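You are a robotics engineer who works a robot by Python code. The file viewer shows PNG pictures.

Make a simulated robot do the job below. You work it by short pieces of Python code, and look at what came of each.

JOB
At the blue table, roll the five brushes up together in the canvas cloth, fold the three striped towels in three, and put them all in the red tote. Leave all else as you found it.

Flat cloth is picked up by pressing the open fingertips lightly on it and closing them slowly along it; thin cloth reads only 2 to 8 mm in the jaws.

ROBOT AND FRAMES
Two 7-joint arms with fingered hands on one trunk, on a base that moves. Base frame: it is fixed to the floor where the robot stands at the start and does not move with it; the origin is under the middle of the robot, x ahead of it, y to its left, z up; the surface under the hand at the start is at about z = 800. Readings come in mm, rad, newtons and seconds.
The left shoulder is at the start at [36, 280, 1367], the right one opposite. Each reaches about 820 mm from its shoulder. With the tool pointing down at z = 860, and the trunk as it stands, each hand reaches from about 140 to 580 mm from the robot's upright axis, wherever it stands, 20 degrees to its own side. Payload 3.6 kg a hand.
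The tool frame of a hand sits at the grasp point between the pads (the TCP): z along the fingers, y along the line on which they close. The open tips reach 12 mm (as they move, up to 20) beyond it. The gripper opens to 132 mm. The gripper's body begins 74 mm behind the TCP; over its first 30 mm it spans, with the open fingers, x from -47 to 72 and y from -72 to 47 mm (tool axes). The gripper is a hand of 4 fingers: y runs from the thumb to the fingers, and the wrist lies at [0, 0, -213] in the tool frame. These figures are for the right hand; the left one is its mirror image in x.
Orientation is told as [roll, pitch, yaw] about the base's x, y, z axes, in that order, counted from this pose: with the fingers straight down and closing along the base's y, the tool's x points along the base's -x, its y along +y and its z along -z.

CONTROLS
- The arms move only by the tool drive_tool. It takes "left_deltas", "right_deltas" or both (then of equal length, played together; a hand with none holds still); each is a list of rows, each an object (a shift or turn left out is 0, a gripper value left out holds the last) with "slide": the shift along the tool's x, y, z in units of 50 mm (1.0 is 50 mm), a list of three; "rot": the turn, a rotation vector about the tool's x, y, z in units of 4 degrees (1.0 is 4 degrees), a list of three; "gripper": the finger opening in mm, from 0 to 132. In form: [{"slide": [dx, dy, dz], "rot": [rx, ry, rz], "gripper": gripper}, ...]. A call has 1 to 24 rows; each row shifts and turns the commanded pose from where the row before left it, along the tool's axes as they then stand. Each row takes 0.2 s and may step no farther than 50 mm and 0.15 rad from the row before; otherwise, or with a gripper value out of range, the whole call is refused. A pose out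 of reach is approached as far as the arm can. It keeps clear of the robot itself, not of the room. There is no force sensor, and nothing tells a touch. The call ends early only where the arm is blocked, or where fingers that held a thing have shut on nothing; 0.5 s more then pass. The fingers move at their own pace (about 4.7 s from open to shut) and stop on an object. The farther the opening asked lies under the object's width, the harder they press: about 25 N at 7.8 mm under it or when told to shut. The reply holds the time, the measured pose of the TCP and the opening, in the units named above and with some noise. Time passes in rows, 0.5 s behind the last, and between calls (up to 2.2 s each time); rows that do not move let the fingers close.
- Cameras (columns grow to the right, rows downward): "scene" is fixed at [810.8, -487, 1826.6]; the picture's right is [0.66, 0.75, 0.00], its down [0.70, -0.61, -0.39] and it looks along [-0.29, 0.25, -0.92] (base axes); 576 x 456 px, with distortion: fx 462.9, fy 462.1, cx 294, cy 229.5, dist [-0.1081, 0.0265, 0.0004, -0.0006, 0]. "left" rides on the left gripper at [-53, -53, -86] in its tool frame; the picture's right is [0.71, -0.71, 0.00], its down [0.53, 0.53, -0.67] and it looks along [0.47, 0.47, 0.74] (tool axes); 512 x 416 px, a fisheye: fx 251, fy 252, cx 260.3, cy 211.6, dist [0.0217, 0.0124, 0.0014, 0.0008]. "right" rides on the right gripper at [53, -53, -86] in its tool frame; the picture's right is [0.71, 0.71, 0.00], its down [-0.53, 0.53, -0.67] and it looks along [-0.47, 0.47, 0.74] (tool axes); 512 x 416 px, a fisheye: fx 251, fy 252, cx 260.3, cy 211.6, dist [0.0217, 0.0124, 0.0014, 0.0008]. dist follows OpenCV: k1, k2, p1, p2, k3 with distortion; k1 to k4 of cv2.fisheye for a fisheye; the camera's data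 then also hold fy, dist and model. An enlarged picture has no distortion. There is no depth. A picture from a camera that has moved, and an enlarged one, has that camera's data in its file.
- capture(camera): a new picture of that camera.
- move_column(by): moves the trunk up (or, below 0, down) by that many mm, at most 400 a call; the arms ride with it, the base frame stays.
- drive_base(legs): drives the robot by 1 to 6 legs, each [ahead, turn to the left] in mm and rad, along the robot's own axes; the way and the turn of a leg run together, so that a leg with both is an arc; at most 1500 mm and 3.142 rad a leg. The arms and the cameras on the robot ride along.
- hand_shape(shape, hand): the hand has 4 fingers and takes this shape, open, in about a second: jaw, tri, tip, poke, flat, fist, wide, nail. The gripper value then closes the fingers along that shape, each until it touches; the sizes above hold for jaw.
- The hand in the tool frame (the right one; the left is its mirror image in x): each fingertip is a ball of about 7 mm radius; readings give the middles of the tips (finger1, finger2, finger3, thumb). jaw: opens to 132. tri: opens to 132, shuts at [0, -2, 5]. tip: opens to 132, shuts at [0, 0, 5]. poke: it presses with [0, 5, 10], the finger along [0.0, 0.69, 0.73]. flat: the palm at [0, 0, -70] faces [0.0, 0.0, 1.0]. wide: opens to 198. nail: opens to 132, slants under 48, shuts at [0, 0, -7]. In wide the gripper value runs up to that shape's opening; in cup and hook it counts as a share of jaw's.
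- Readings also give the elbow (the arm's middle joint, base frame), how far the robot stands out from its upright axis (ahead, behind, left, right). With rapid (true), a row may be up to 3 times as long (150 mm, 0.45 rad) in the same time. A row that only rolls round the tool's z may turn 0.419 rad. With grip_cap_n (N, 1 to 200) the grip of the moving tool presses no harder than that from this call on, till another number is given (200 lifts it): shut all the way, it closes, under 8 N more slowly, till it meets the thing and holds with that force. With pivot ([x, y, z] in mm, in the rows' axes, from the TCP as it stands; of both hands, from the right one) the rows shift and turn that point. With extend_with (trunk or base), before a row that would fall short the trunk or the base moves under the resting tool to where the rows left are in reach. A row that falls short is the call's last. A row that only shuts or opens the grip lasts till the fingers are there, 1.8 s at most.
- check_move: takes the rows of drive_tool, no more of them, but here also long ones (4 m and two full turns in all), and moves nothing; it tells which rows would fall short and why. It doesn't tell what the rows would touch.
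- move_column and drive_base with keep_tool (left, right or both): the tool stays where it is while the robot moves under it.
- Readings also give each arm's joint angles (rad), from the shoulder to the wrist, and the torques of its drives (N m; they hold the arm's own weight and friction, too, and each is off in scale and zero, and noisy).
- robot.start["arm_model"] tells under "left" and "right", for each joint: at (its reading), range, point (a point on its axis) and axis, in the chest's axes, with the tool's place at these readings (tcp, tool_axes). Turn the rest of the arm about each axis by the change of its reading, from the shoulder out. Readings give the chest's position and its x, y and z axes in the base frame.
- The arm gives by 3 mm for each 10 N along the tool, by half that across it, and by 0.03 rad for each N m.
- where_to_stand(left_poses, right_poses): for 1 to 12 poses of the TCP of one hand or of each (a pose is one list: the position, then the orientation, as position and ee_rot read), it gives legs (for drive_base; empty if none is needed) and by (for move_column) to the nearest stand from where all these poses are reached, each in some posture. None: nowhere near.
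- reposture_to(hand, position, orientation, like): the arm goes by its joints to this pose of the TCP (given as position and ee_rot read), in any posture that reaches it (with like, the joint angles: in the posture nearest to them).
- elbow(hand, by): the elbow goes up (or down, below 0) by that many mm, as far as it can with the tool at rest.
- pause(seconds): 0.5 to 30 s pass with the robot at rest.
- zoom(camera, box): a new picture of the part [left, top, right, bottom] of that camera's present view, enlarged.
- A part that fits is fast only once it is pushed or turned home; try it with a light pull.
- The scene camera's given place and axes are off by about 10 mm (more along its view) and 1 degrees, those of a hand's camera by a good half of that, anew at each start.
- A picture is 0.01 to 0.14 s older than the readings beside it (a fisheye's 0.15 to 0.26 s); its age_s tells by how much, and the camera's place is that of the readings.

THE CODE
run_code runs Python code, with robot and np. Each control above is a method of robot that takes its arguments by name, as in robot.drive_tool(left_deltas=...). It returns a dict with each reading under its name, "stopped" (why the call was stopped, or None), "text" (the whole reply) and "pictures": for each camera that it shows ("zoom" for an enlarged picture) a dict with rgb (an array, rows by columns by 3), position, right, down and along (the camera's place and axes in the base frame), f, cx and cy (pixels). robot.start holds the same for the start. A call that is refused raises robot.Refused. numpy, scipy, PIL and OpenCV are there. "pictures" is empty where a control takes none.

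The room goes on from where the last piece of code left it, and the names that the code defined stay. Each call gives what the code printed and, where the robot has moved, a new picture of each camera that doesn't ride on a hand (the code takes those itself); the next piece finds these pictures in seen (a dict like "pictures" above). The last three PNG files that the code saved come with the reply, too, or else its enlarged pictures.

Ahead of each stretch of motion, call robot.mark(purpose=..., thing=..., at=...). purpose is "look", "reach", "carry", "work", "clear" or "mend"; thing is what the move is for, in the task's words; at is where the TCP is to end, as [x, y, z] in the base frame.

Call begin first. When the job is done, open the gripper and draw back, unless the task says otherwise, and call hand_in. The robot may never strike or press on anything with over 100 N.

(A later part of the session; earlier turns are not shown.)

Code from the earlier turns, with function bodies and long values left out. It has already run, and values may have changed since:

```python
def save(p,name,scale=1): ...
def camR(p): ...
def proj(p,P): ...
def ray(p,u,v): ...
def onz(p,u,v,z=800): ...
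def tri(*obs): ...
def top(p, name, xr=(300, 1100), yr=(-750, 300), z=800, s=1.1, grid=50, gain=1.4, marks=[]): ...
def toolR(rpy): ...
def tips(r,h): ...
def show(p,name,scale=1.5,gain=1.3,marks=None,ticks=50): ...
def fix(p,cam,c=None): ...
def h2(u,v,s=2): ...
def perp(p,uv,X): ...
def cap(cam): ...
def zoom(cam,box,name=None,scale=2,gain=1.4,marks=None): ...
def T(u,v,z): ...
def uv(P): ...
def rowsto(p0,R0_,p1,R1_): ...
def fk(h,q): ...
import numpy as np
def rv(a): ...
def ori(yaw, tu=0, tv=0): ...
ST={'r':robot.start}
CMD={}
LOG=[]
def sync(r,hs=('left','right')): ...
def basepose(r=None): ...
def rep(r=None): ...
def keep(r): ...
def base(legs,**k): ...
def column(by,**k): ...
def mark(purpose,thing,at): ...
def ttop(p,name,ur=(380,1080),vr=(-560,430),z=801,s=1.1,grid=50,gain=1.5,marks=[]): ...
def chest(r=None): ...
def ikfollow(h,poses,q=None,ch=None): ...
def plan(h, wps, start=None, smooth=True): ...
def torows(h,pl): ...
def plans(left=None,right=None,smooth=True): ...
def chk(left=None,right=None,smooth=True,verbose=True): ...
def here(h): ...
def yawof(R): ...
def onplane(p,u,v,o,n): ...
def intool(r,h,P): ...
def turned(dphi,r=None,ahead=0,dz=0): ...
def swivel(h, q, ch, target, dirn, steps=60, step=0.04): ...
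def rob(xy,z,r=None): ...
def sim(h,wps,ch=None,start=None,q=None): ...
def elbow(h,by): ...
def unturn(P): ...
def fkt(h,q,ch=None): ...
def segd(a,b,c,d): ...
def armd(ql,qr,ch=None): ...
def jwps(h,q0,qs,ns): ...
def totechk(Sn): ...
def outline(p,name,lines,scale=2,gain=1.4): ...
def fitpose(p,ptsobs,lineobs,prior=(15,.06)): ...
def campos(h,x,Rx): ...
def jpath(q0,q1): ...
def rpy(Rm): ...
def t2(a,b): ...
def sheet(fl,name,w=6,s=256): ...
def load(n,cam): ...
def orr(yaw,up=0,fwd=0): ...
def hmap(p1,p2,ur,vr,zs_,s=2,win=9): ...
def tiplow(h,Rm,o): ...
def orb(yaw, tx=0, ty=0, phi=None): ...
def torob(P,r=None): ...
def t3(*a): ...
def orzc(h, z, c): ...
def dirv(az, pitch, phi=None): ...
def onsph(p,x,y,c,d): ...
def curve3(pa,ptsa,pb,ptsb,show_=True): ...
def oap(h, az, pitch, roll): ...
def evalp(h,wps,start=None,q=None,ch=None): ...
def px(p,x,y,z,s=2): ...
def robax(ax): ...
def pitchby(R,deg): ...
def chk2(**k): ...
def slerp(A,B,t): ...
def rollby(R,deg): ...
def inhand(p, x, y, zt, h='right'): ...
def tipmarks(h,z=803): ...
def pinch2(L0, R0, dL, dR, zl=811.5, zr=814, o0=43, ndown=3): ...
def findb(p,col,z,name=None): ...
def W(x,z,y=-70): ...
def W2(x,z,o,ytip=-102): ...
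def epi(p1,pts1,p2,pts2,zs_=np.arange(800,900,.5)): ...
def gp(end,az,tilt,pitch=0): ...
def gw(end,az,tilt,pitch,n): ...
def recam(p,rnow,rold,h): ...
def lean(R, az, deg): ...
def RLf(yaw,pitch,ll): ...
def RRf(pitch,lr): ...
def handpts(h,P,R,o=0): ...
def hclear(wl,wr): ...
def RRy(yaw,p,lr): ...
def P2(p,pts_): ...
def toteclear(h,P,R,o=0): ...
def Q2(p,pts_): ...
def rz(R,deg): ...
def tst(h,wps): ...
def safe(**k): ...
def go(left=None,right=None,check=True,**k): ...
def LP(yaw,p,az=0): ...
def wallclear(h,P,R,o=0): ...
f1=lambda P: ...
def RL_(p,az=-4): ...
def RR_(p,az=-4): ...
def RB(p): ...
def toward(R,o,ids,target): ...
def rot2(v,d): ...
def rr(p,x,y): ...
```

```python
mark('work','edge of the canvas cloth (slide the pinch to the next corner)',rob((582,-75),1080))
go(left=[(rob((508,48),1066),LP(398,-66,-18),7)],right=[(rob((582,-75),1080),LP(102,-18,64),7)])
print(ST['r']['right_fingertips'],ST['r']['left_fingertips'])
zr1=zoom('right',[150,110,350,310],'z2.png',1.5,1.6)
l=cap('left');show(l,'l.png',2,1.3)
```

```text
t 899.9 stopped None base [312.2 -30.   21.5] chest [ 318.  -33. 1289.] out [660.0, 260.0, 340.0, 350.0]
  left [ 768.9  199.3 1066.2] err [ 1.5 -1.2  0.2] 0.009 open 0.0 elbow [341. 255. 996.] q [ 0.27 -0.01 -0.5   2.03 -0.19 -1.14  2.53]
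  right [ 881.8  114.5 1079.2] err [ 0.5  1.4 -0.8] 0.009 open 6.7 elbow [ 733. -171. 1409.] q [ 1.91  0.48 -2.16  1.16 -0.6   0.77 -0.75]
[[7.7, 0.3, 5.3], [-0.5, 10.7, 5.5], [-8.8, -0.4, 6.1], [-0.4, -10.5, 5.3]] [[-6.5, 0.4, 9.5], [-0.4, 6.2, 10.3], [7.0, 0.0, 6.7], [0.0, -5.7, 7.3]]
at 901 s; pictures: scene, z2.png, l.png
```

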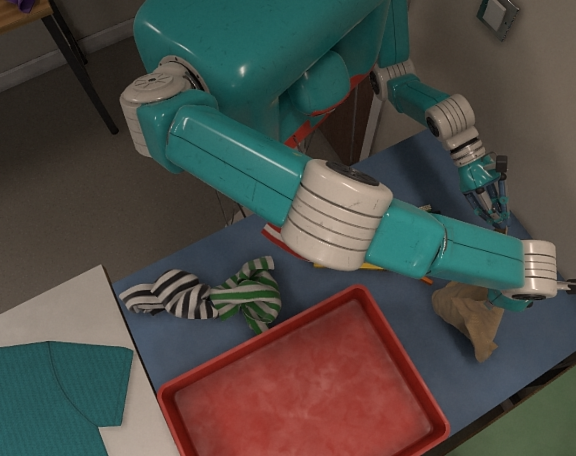

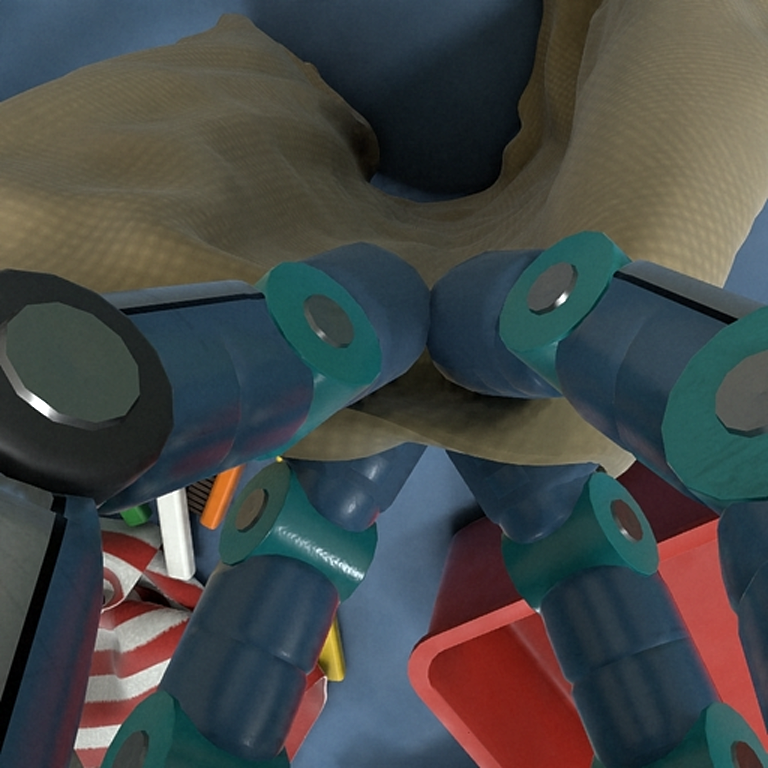

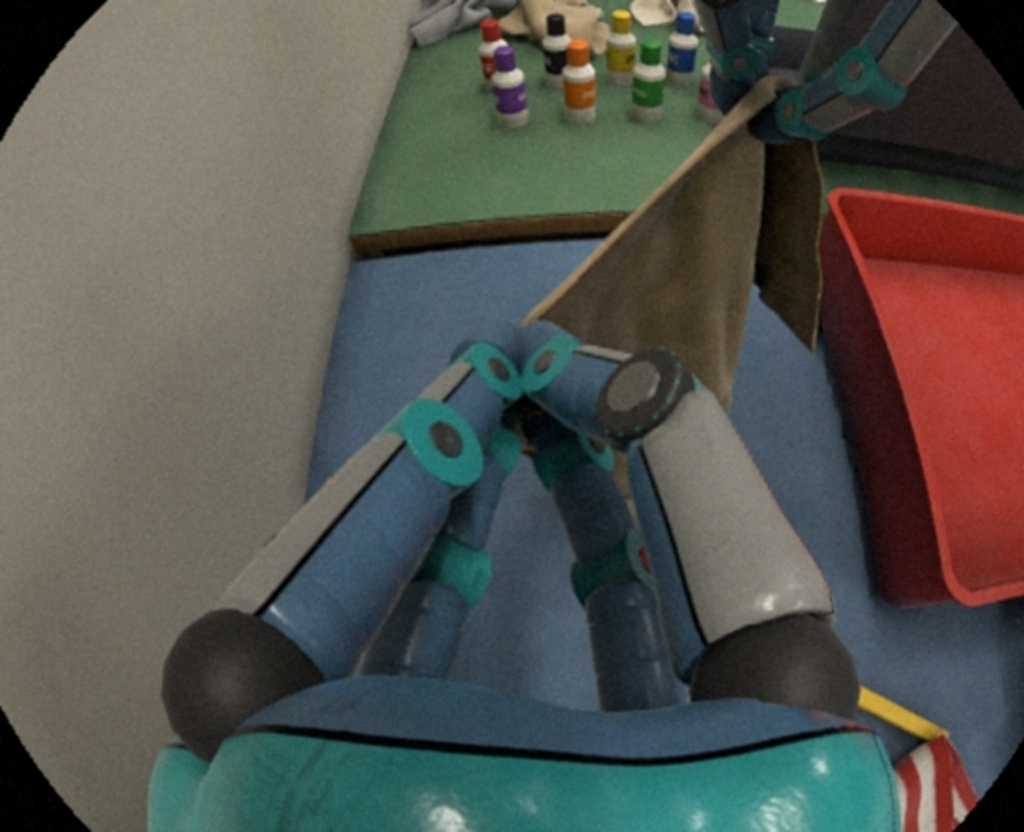

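```python
mark('work','edge of the canvas cloth (slide the pinch to the next corner)',rob((615,-85),1095))
go(left=[(rob((572,116),1098),LP(392,-53,-7),8)],right=[(rob((615,-85),1095),LP(108,-28,42),8)])
print(ST['r']['right_fingertips'],ST['r']['left_fingertips'])
zr1=zoom('right',[150,110,350,310],'z2.png',1.5,1.6)
l=cap('left');show(l,'l.png',2,1.3)
```

```text
t 903.0 stopped None base [312.2 -30.   21.5] chest [ 317.  -33. 1289.] out [670.0, 260.0, 340.0, 350.0]
  left [ 803.4  285.6 1097.3] err [ 1.3 -1.6 -0.7] 0.012 open 0.0 elbow [ 422.  285. 1039.] q [ 0.57  0.01 -0.27  1.89 -0.09 -1.51  2.44]
  right [ 915.7  117.2 1093.5] err [ 0.   1.3 -1.5] 0.010 open 6.7 elbow [ 726. -176. 1430.] q [ 1.98  0.5  -2.28  1.27 -0.6   0.48 -0.45]
[[7.7, 0.3, 5.3], [-0.5, 10.7, 5.5], [-8.8, -0.4, 6.1], [-0.4, -10.5, 5.3]] [[-6.5, 0.4, 9.5], [-0.4, 6.2, 10.3], [5.8, -0.1, 7.5], [0.0, -5.7, 7.3]]
at 904 s; pictures: scene, z2.png, l.png
```

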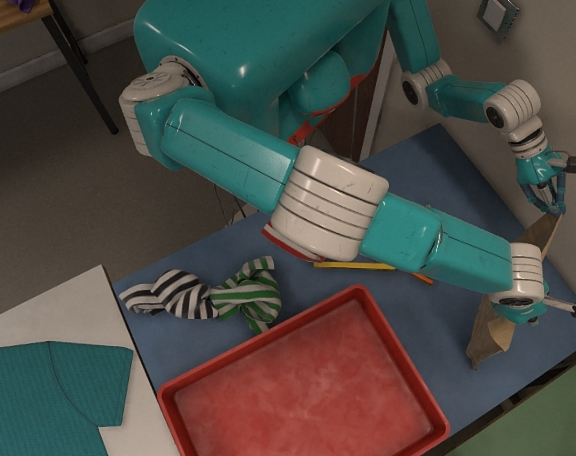

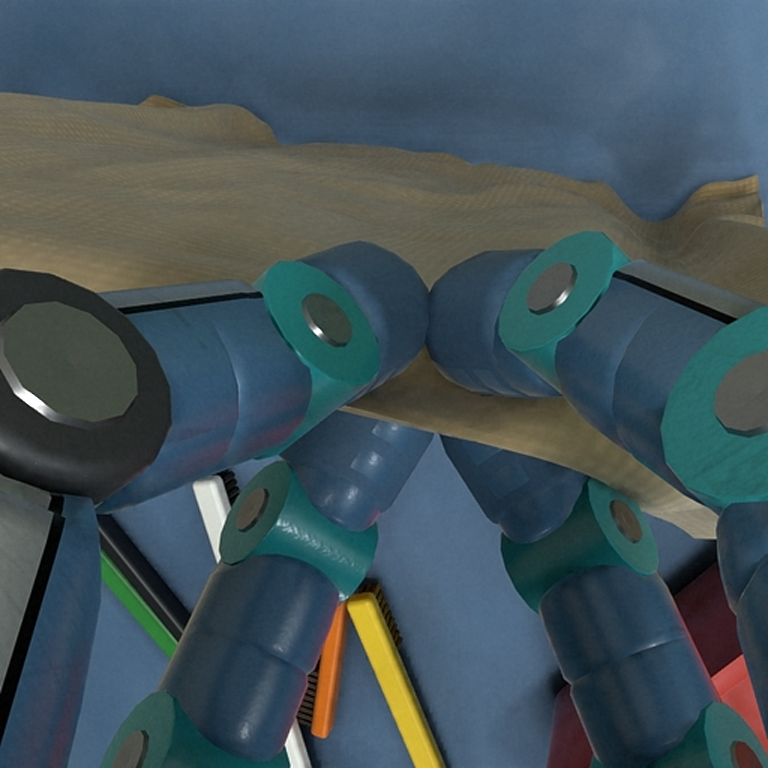

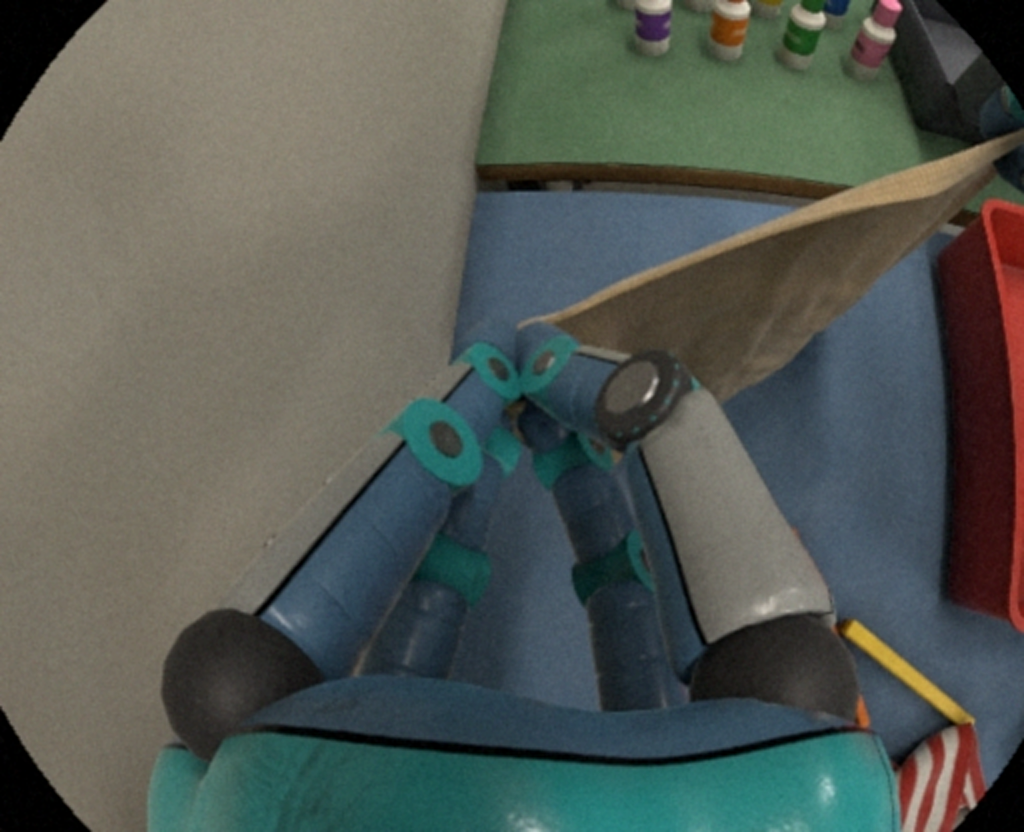

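```python
r_=cap('right');show(r_,'r.png',2,1.3)
zs=zoom('scene',[436,180,576,380],'z1.png',2,1.3)
```

```text
at 907 s; pictures: r.png, z1.png
```

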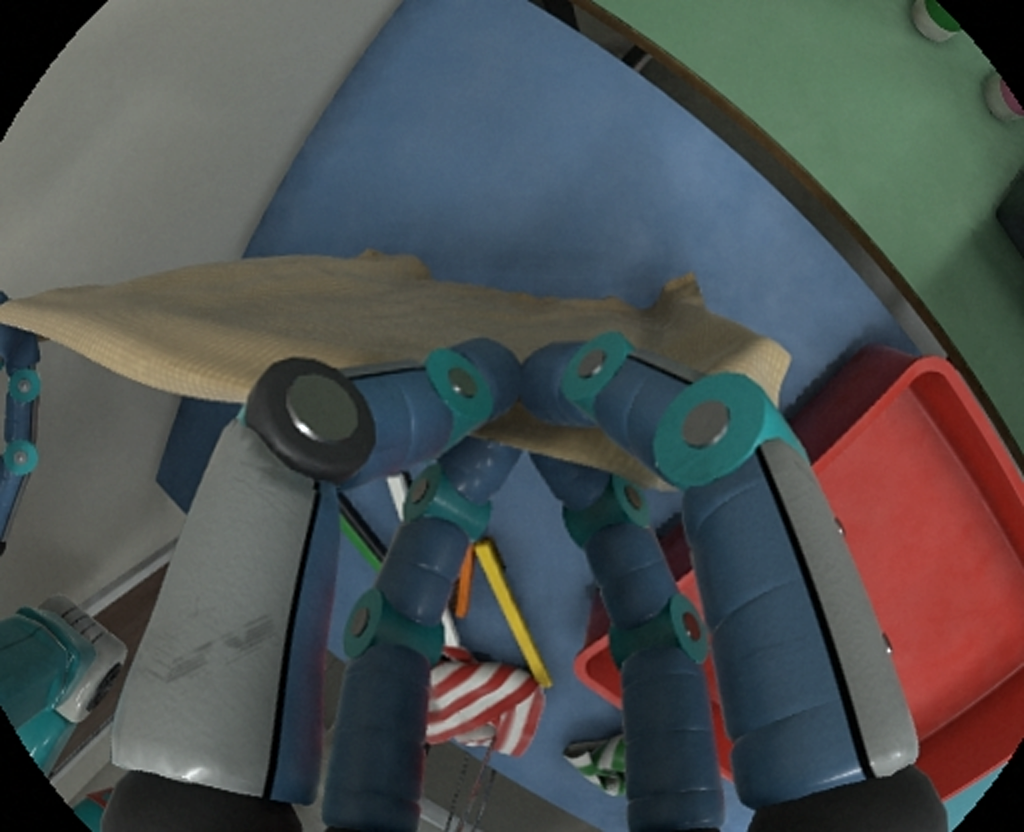

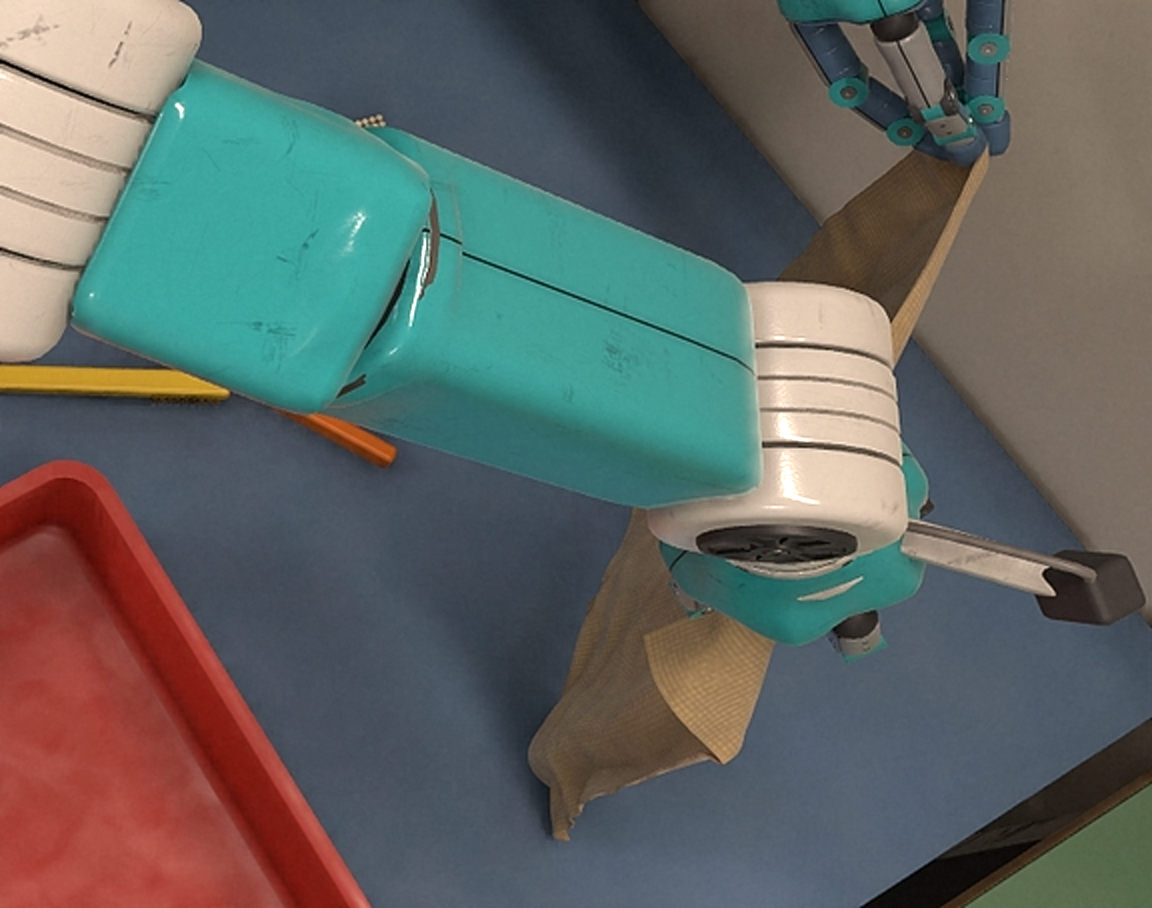

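```python
WL=[(rob((676,133),1116),LP(392,-44,-1),8)]
WR=[(rob((684,-112),1112),LP(110,-38,26),8)]
tst('left',WL);tst('right',WR);print(wallclear('left',T(*WL[0][0]),WL[0][1]))
a_,b_=WL[0],WR[0]
print(np.linalg.norm(T(*a_[0])+a_[1][:,2]*7-T(*b_[0])-b_[1][:,2]*5), np.linalg.norm(CMD['left'][0]+CMD['left'][1][:,2]*7-CMD['right'][0]-CMD['right'][1][:,2]*5))
mark('work','edge of the canvas cloth (slide the pinch to the next corner)',WR[0][0])
go(left=WL,right=WR)
r_=cap('right');show(r_,'r.png',2,1.3)
zs=zoom('scene',[436,180,576,380],'z1.png',1.5,1.3)
```

```text
left q [ 0.94  0.03 -0.1   1.33 -0.03 -1.47  2.48] elbow vmax 300 zmin 1047 rob [ 298.  237. 1125.] err 0.0 ['every row is in reach']
right q [ 1.97  0.44 -2.41  1.12 -0.58  0.31 -0.27] elbow vmax -162 zmin 1420 rob [ 336. -274. 1420.] err 0.0 ['every row is in reach']
(232, 294)
243.65457628769195 202.60138713405075
t 911.2 stopped None base [312.2 -30.   21.5] chest [ 318.  -33. 1289.] out [710.0, 260.0, 350.0, 340.0]
  left [ 894.7  338.4 1113.7] err [ 2.  -2.6 -2.3] 0.010 open 0.0 elbow [ 504.  297. 1124.] q [ 0.94  0.02 -0.09  1.33 -0.03 -1.47  2.47]
  right [ 989.6  117.7 1110.2] err [-0.2  1.8 -1.8] 0.008 open 6.7 elbow [ 725. -162. 1420.] q [ 1.97  0.44 -2.4   1.12 -0.59  0.32 -0.25]
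at 912 s; pictures: scene, r.png, z1.png
```

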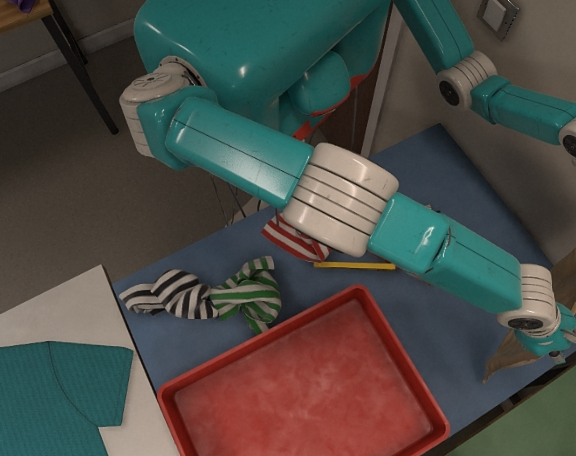

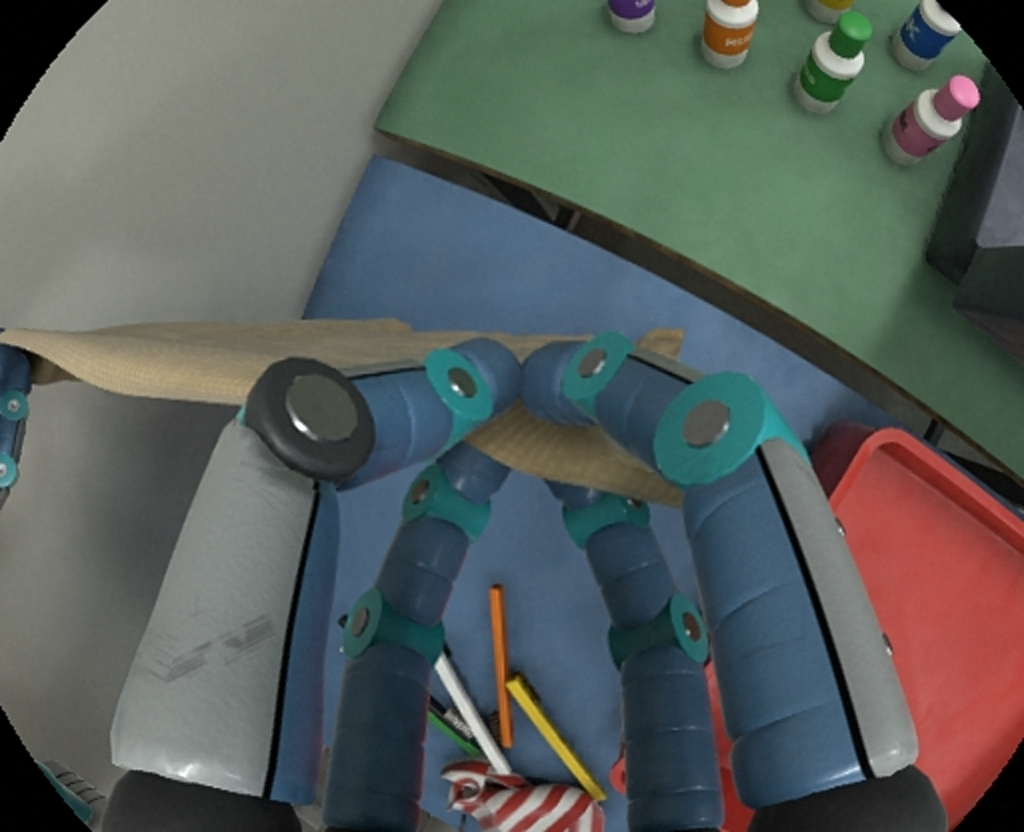

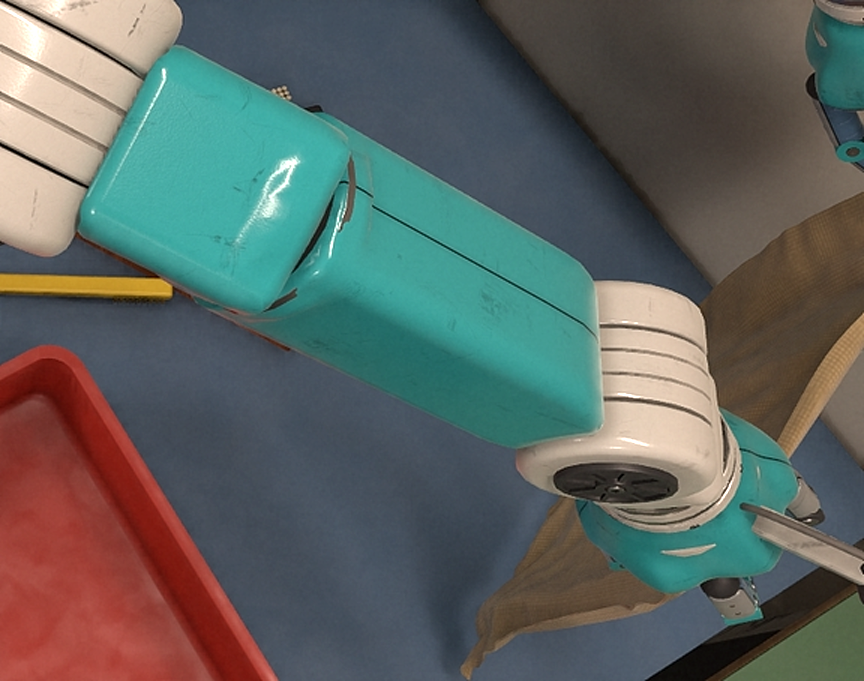

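```python
path=[(710,130,1094,-46,3),(680,135,1068,-45,2),(620,143,1020,-43,3),(555,150,958,-41,3),(495,156,897,-38,3),(452,160,850,-36,3),(440,160,832,-36,2)]
WL=[(rob((x,y),z),LP(392,p,-1),n) for x,y,z,p,n in path]
WR=[(rob((x+3,y-242),z-1),LP(112,p-2,24),n) for x,y,z,p,n in path]
tst('left',WL);tst('right',WR)
print([wallclear('left',T(*w[0]),w[1]) for w in WL]);print([wallclear('right',T(*w[0]),w[1],30) for w in WR],[toteclear('right',T(*w[0]),w[1],30) for w in WR])
Q,E,e=evalp('right',WR);print(np.round(Q,2))
```

```text
left q [-0.    0.03 -0.39  1.78 -0.22 -1.18  2.54] elbow vmax 298 zmin 978 rob [ 50. 275. 978.] err 0.0 ['every row is in reach']
right q [ 1.62  0.1  -2.57  1.68  0.12 -0.77 -0.81] elbow vmax -98 zmin 1277 rob [ 345. -210. 1277.] err 33.3 ['every row is in reach']
[(230, 270), (230, 245), (231, 198), (233, 137), (236, 77), (238, 31), (240, 13)]
[(473, 259), (472, 233), (472, 187), (474, 126), (475, 67), (476, 21), (478, 3)] [173, 158, 114, 57, 17, -11, -29]
[[ 1.92  0.43 -2.39  1.06 -0.6   0.27 -0.27]
 [ 1.9   0.41 -2.42  1.06 -0.61  0.18 -0.26]
 [ 1.91  0.39 -2.48  1.09 -0.61  0.06 -0.22]
 [ 1.92  0.36 -2.54  1.14 -0.59  0.01 -0.19]
 [ 1.96  0.33 -2.57  1.24 -0.48 -0.08 -0.22]
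 [ 1.98  0.31 -2.57  1.32 -0.32 -0.14 -0.35]
 [ 1.98  0.31 -2.57  1.4  -0.15 -0.21 -0.53]
 [ 1.96  0.32 -2.57  1.47 -0.   -0.28 -0.7 ]
 [ 1.94  0.31 -2.57  1.54  0.05 -0.35 -0.76]
 [ 1.92  0.29 -2.57  1.59  0.06 -0.42 -0.76]
 [ 1.89  0.27 -2.57  1.64  0.06 -0.49 -0.76]
 [ 1.86  0.24 -2.57  1.67  0.08 -0.55 -0.77]
 [ 1.82  0.21 -2.57  1.69  0.09 -0.6  -0.77]
 [ 1.79  0.18 -2.57  1.7   0.1  -0.64 -0.77]
 [ 1.75  0.15 -2.57  1.71  0.11 -0.68 -0.78]
 [ 1.71  0.13 -2.57  1.71  0.12 -0.72 -0.79]
 [ 1.68  0.11 -2.57  1.7   0.13 -0.74 -0.79]
 [ 1.65  0.1  -2.57  1.69  0.12 -0.76 -0.8 ]
 [ 1.62  0.1  -2.57  1.68  0.12 -0.77 -0.81]]
at 915 s; pictures: scene
```

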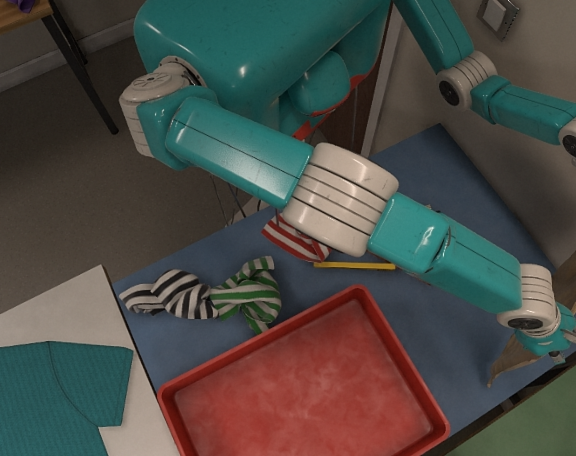

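```python
A_,ra=handpts('left',WL[0][0],WL[0][1]);print(np.round(uv(A_[0])),WL[0][0],len(A_))
for azr in (24,10,0):
    WR=[(rob((x+3,y-242),z-1),LP(136-azr_,p-2,azr_),n) for (x,y,z,p,n),azr_ in zip(path,np.linspace(24,azr,7))]
    print(azr,[wallclear('right',w[0],w[1],30)[1] for w in WR],[toteclear('right',w[0],w[1],30) for w in WR]);tst('right',WR)
print([wallclear('left',w[0],w[1],30) for w in WL])
```

```text
[ 921.  331. 1206.] (np.float64(925.4812431377546), np.float64(350.70931842033553), np.float64(1094.0)) 21
24 [259, 233, 187, 126, 67, 21, 3] [203, 178, 133, 79, 45, 23, 11]
right q [ 1.62  0.1  -2.57  1.68  0.12 -0.77 -0.81] elbow vmax -98 zmin 1277 rob [ 345. -210. 1277.] err 33.3 ['every row is in reach']
10 [259, 234, 188, 127, 69, 23, 6] [203, 179, 134, 80, 46, 29, 22]
right q [ 1.66 -0.01 -2.57  1.65  0.4  -0.83 -0.97] elbow vmax -72 zmin 1278 rob [ 336. -177. 1278.] err 64.2 ['every row is in reach']
0 [259, 234, 188, 129, 70, 26, 8] [203, 179, 134, 81, 46, 33, 31]
right q [ 1.68 -0.08 -2.57  1.61  0.61 -0.83 -1.1 ] elbow vmax -55 zmin 1278 rob [ 327. -156. 1278.] err 85.8 ['every row is in reach']
[(19, 263), (25, 238), (39, 191), (55, 130), (71, 71), (82, 25), (87, 7)]
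at 916 s; pictures: scene
```

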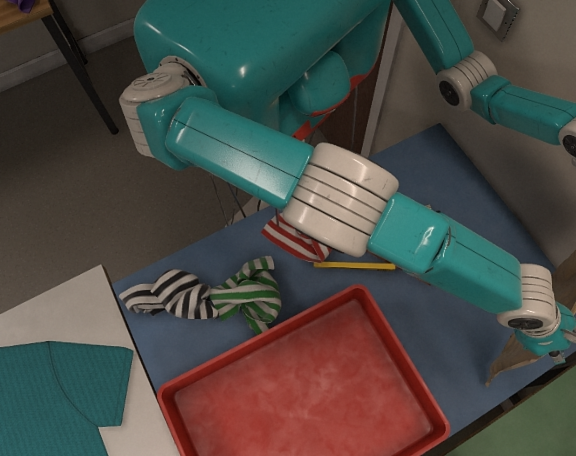

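```python
path=[(708,122,1094,-46,3),(680,129,1068,-45,2),(620,140,1020,-43,3),(555,150,958,-40,3),(495,156,900,-36,3),(455,160,864,-33,2),(438,160,846,-31,2)]
WL=[(rob((x,y),z),LP(392,p,-1),n) for x,y,z,p,n in path]
WR=[(rob((x+3,y-242),z-1),LP(136-azr_,p-1,azr_),n) for (x,y,z,p,n),azr_ in zip(path,np.linspace(24,10,7))]
print([wallclear('right',w[0],w[1],30)[1] for w in WR],[toteclear('right',w[0],w[1],30) for w in WR],[wallclear('left',w[0],w[1],30) for w in WL])
mark('work','canvas cloth (lay it flat)',WR[-1][0])
go(left=WL,right=WR,grip_cap_n=5)
s=cap('scene');show(s,'s.png',2)
r_=cap('right');show(r_,'r.png',2,1.3)
l=cap('left');show(l,'l.png',2,1.3)
```

```text
[259, 234, 188, 128, 73, 40, 22] [199, 176, 132, 81, 46, 32, 27] [(27, 263), (31, 238), (42, 191), (55, 131), (70, 75), (80, 41), (86, 23)]
t 921.1 stopped None base [312.2 -30.   21.5] chest [ 317.  -33. 1289.] out [470.0, 260.0, 340.0, 380.0]
  left [661.9 278.5 845.4] err [ 0.6 -0.6 -0.6] 0.010 open 0.0 elbow [272. 251. 980.] q [ 0.05  0.03 -0.38  1.81 -0.15 -1.34  2.52]
  right [750.5  57.9 844.8] err [-2.2  2.9 -0.2] 0.009 open 6.8 elbow [ 745. -202. 1216.] q [ 1.31  0.4  -1.98  1.7  -2.64  1.    1.34]
at 923 s; pictures: scene, s.png, r.png, l.png
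```

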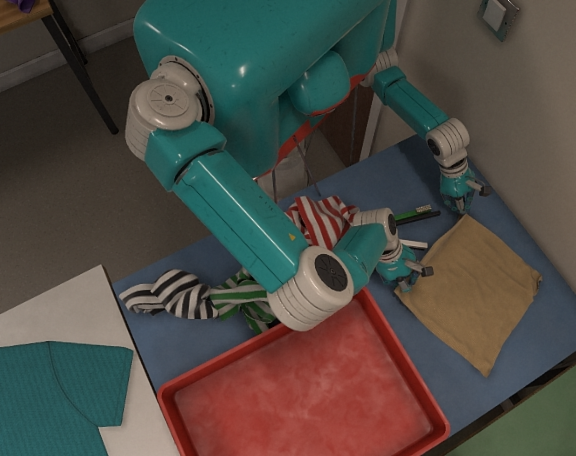

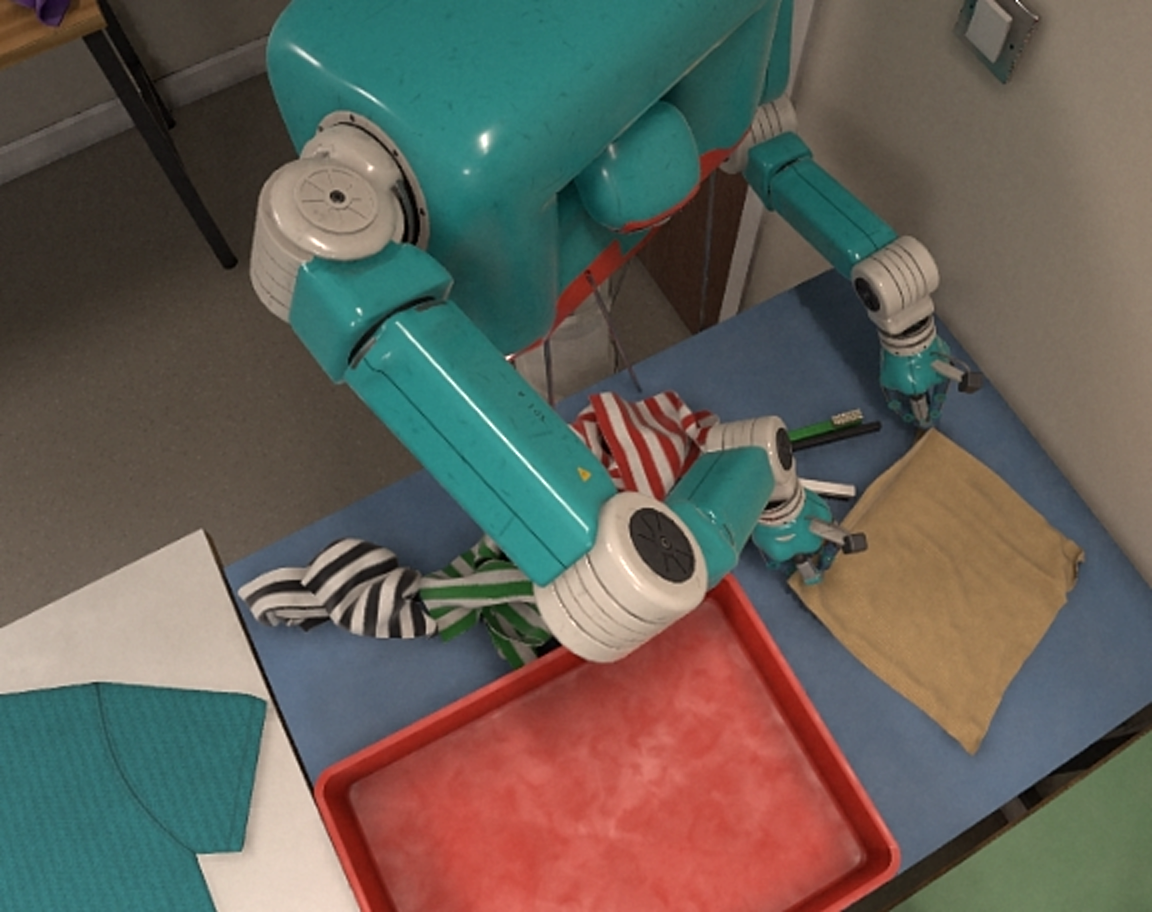

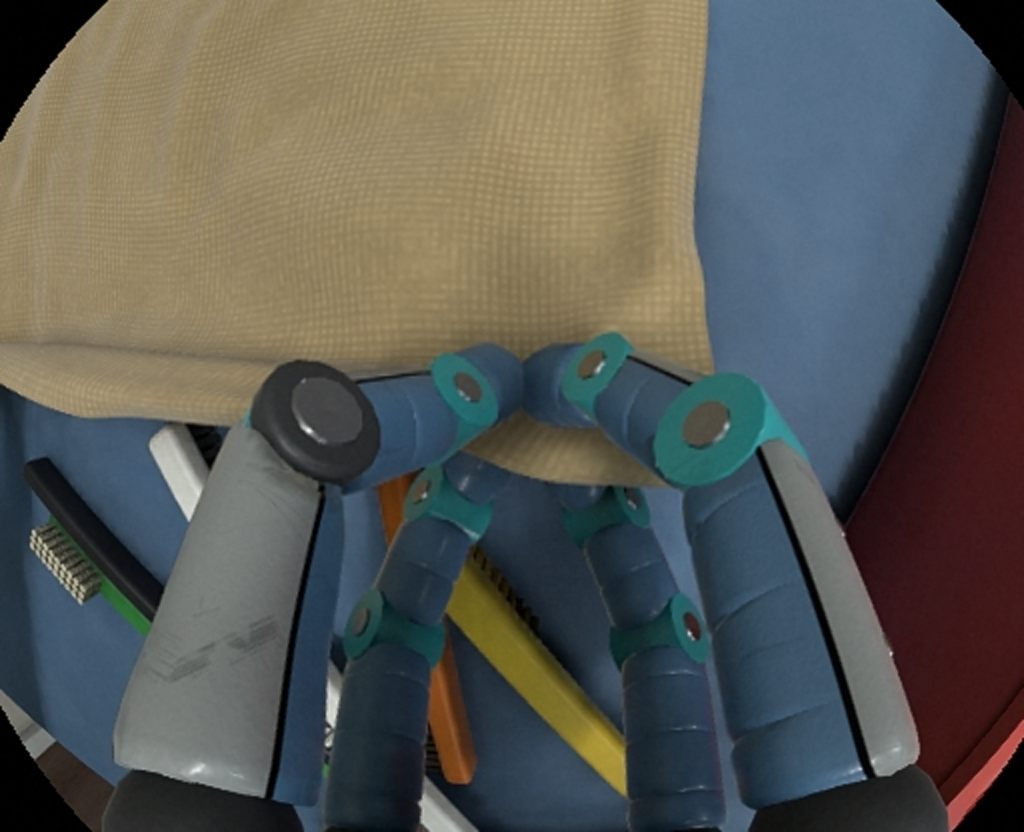

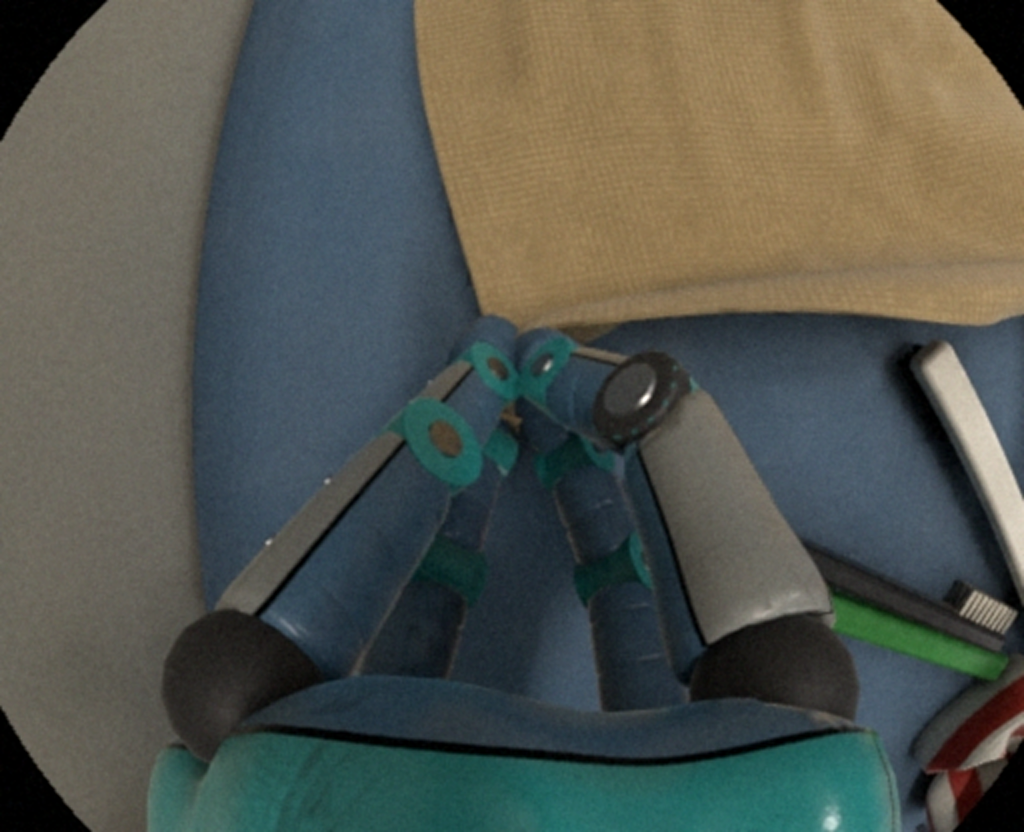

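```python
mark('clear','canvas cloth',rob((395,-88),905))
go(left=[(None,None,1,32)],right=[(None,None,1,32)],grip_cap_n=9,check=False)
Rl=CMD['left'][1];Rr=CMD['right'][1]
WL=[(rob((418,160),858),None,2),(rob((390,160),905),LP(392,-25,-1),3)]
WR=[(rob((420,-85),857),None,2),(rob((395,-88),905),LP(126,-25,10),3)]
print([toteclear('right',w[0],Rr,32) for w in WR])
go(left=WL,right=WR)
s=cap('scene');show(s,'s.png',2)
r_=cap('right');show(r_,'r.png',2,1.3)
l=cap('left');show(l,'l.png',2,1.3)
seenz=set()
for r in LOG:
    if 'chest position' in r:
        z=round(r['chest position'][2]/20)
        if z not in seenz:
            seenz.add(z);b=np.array(r['robot x, y, heading']);c=np.array(r['chest position']);print(c[2],round(np.hypot(*(c[:2]-b[:2]))),r['chest axes'][0])
```

```text
t 924.1 stopped None base [312.2 -30.   21.5] chest [ 317.  -33. 1289.] out [470.0, 260.0, 340.0, 380.0]
  left [661.5 279.1 845.2] err [ 0.2 -0.1 -0.8] 0.009 open 32.0 elbow [272. 251. 980.] q [ 0.05  0.04 -0.38  1.82 -0.15 -1.34  2.52]
  right [750.9  57.2 844.4] err [-1.7  2.2 -0.6] 0.010 open 31.7 elbow [ 745. -202. 1217.] q [ 1.31  0.4  -1.98  1.7  -2.64  1.    1.34]
[18, 19]
t 925.9 stopped None base [312.2 -30.   21.5] chest [ 317.  -33. 1289.] out [440.0, 260.0, 340.0, 390.0]
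  left [616.4 261.7 904.4] err [-0.3  0.1 -0.6] 0.008 open 31.9 elbow [268. 243. 979.] q [ 0.03  0.01 -0.4   2.08 -0.14 -1.69  2.47]
  right [710.2  34.2 904.5] err [-1.8  1.6 -0.5] 0.005 open 31.7 elbow [ 758. -212. 1268.] q [ 1.44  0.5  -1.93  1.97 -2.44  1.09  1.33]
1358.8 2 [0.8824, -0.4705, -0.0004]
1238.7 6 [0.6931, -0.7208, -0.0085]
1288.0 6 [0.6935, -0.7205, -0.0042]
1290.1 4 [0.9352, 0.3541, -0.0032]
at 926 s; pictures: scene, s.png, r.png, l.png
```

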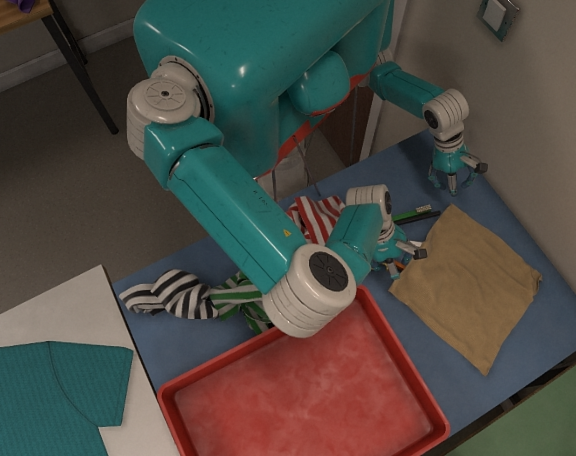

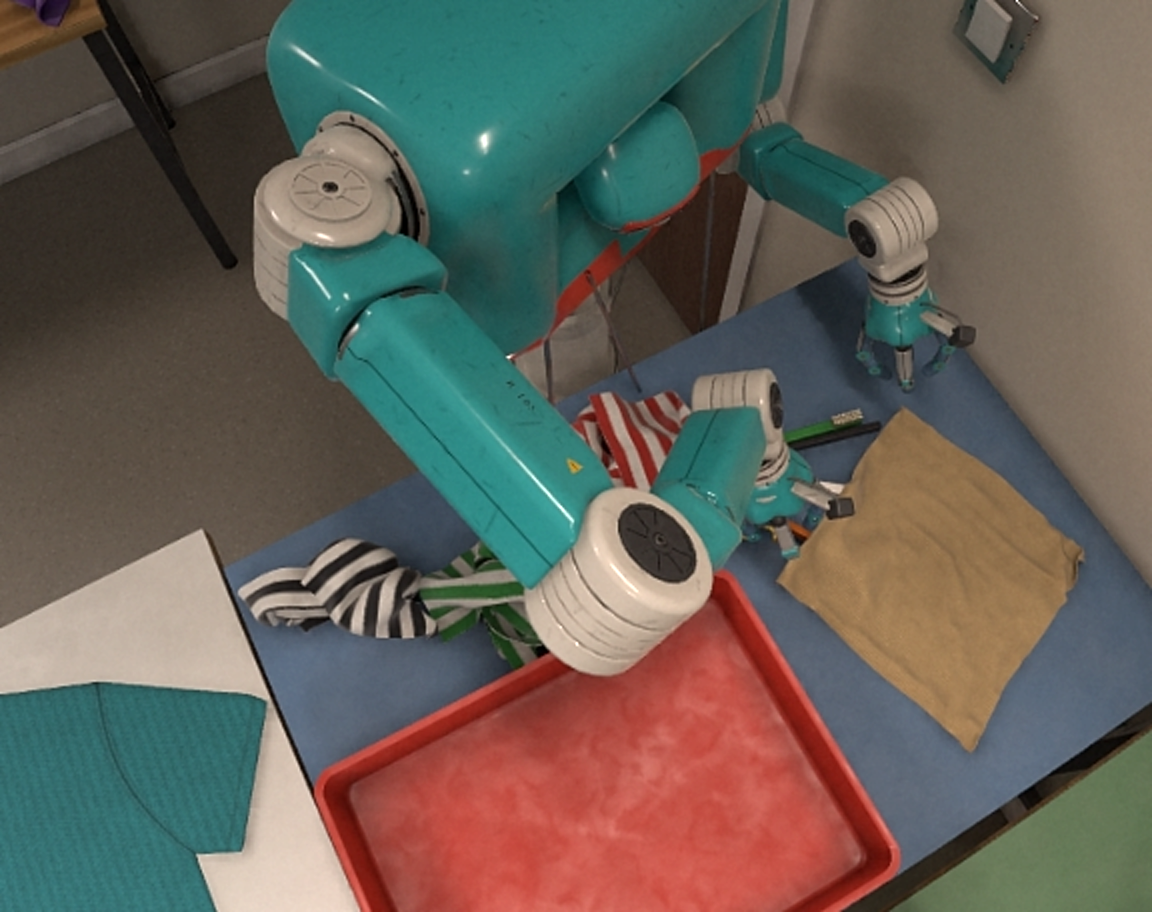

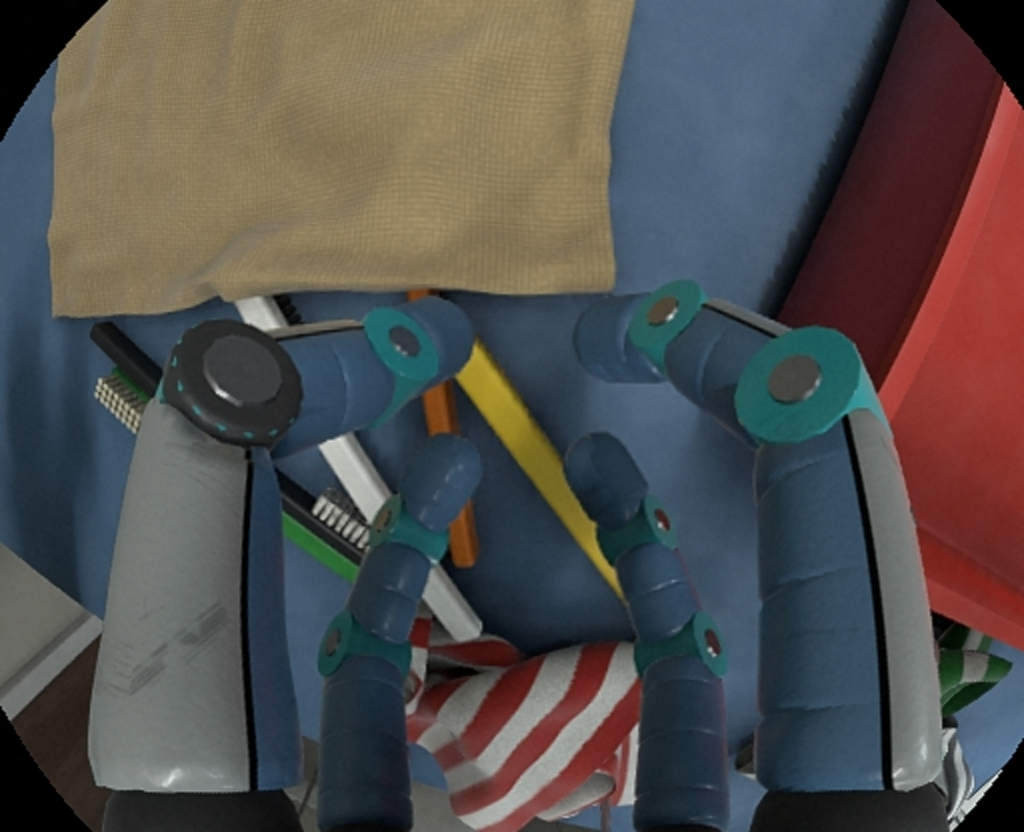

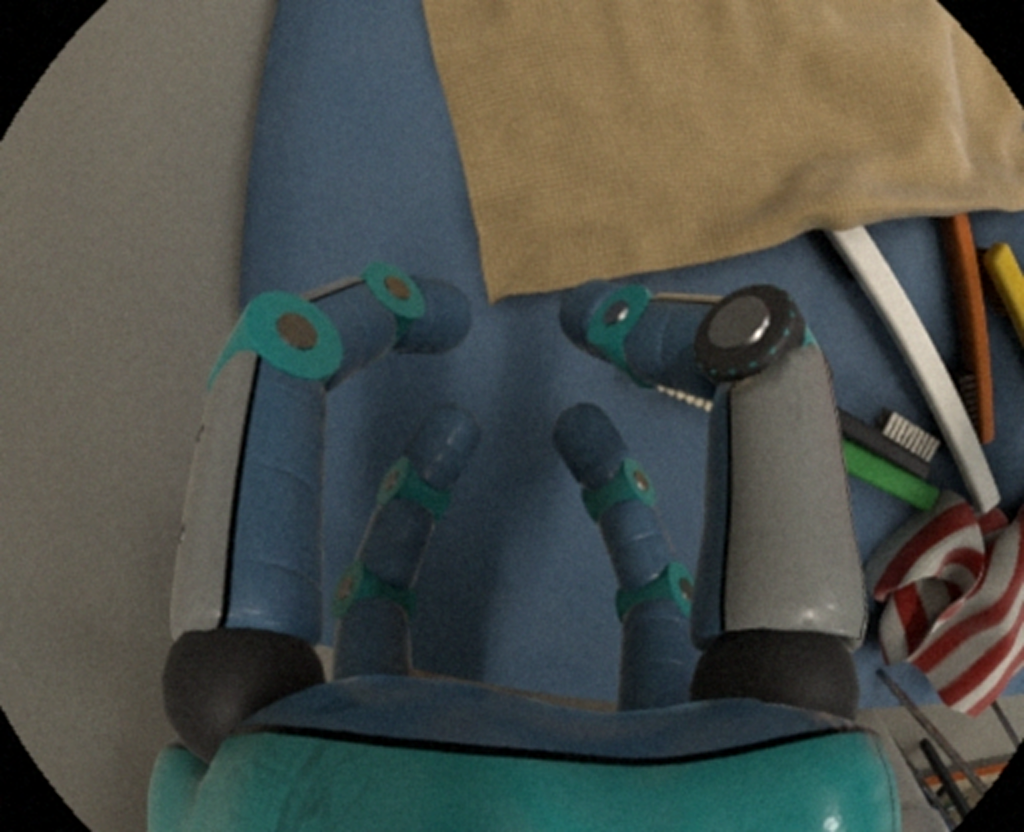

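```python
print('scene corners',P2(s,[(903,408,802),(780,579,802),(970,751,802),(1083,548,805)]))
print('right cam',P2(r_,[(613,291,802),(55,316,802),(440,291,815),(225,298,822)]))
print('left cam',P2(l,[(491,303,802),(700,265,805),(830,231,822),(950,214,816)]))
print('yellow L',P2(l,[(998,246,823)]),'white',P2(l,[(987,508,809),(848,230,822)]),'orange',P2(l,[(987,440,815),(958,216,815)]))
print('yellow R',P2(r_,[(470,365,822),(600,555,814)]),'white',P2(r_,[(465,635,809),(253,300,822)]),'orange',P2(r_,[(464,563,815),(422,293,815)]),'black',P2(r_,[(100,327,815)]))
zs=zoom('scene',[360,170,576,390],'z1.png',2,1.3)
```

```text
scene corners [(413, 177), (420, -105), (699, -130), (684, 159)]
right cam [(417, -113), (411, 183), (415, -49), (414, 39)]
left cam [(408, 177), (406, 90), (412, 38), (413, -31)]
yellow L [(398, -53)] white [(258, -66), (411, 30)] orange [(303, -53), (412, -36)]
yellow R [(390, -62), (310, -116)] white [(256, -57), (413, 25)] orange [(303, -58), (414, -42)] black [(404, 126)]
at 926 s; pictures: z1.png
```

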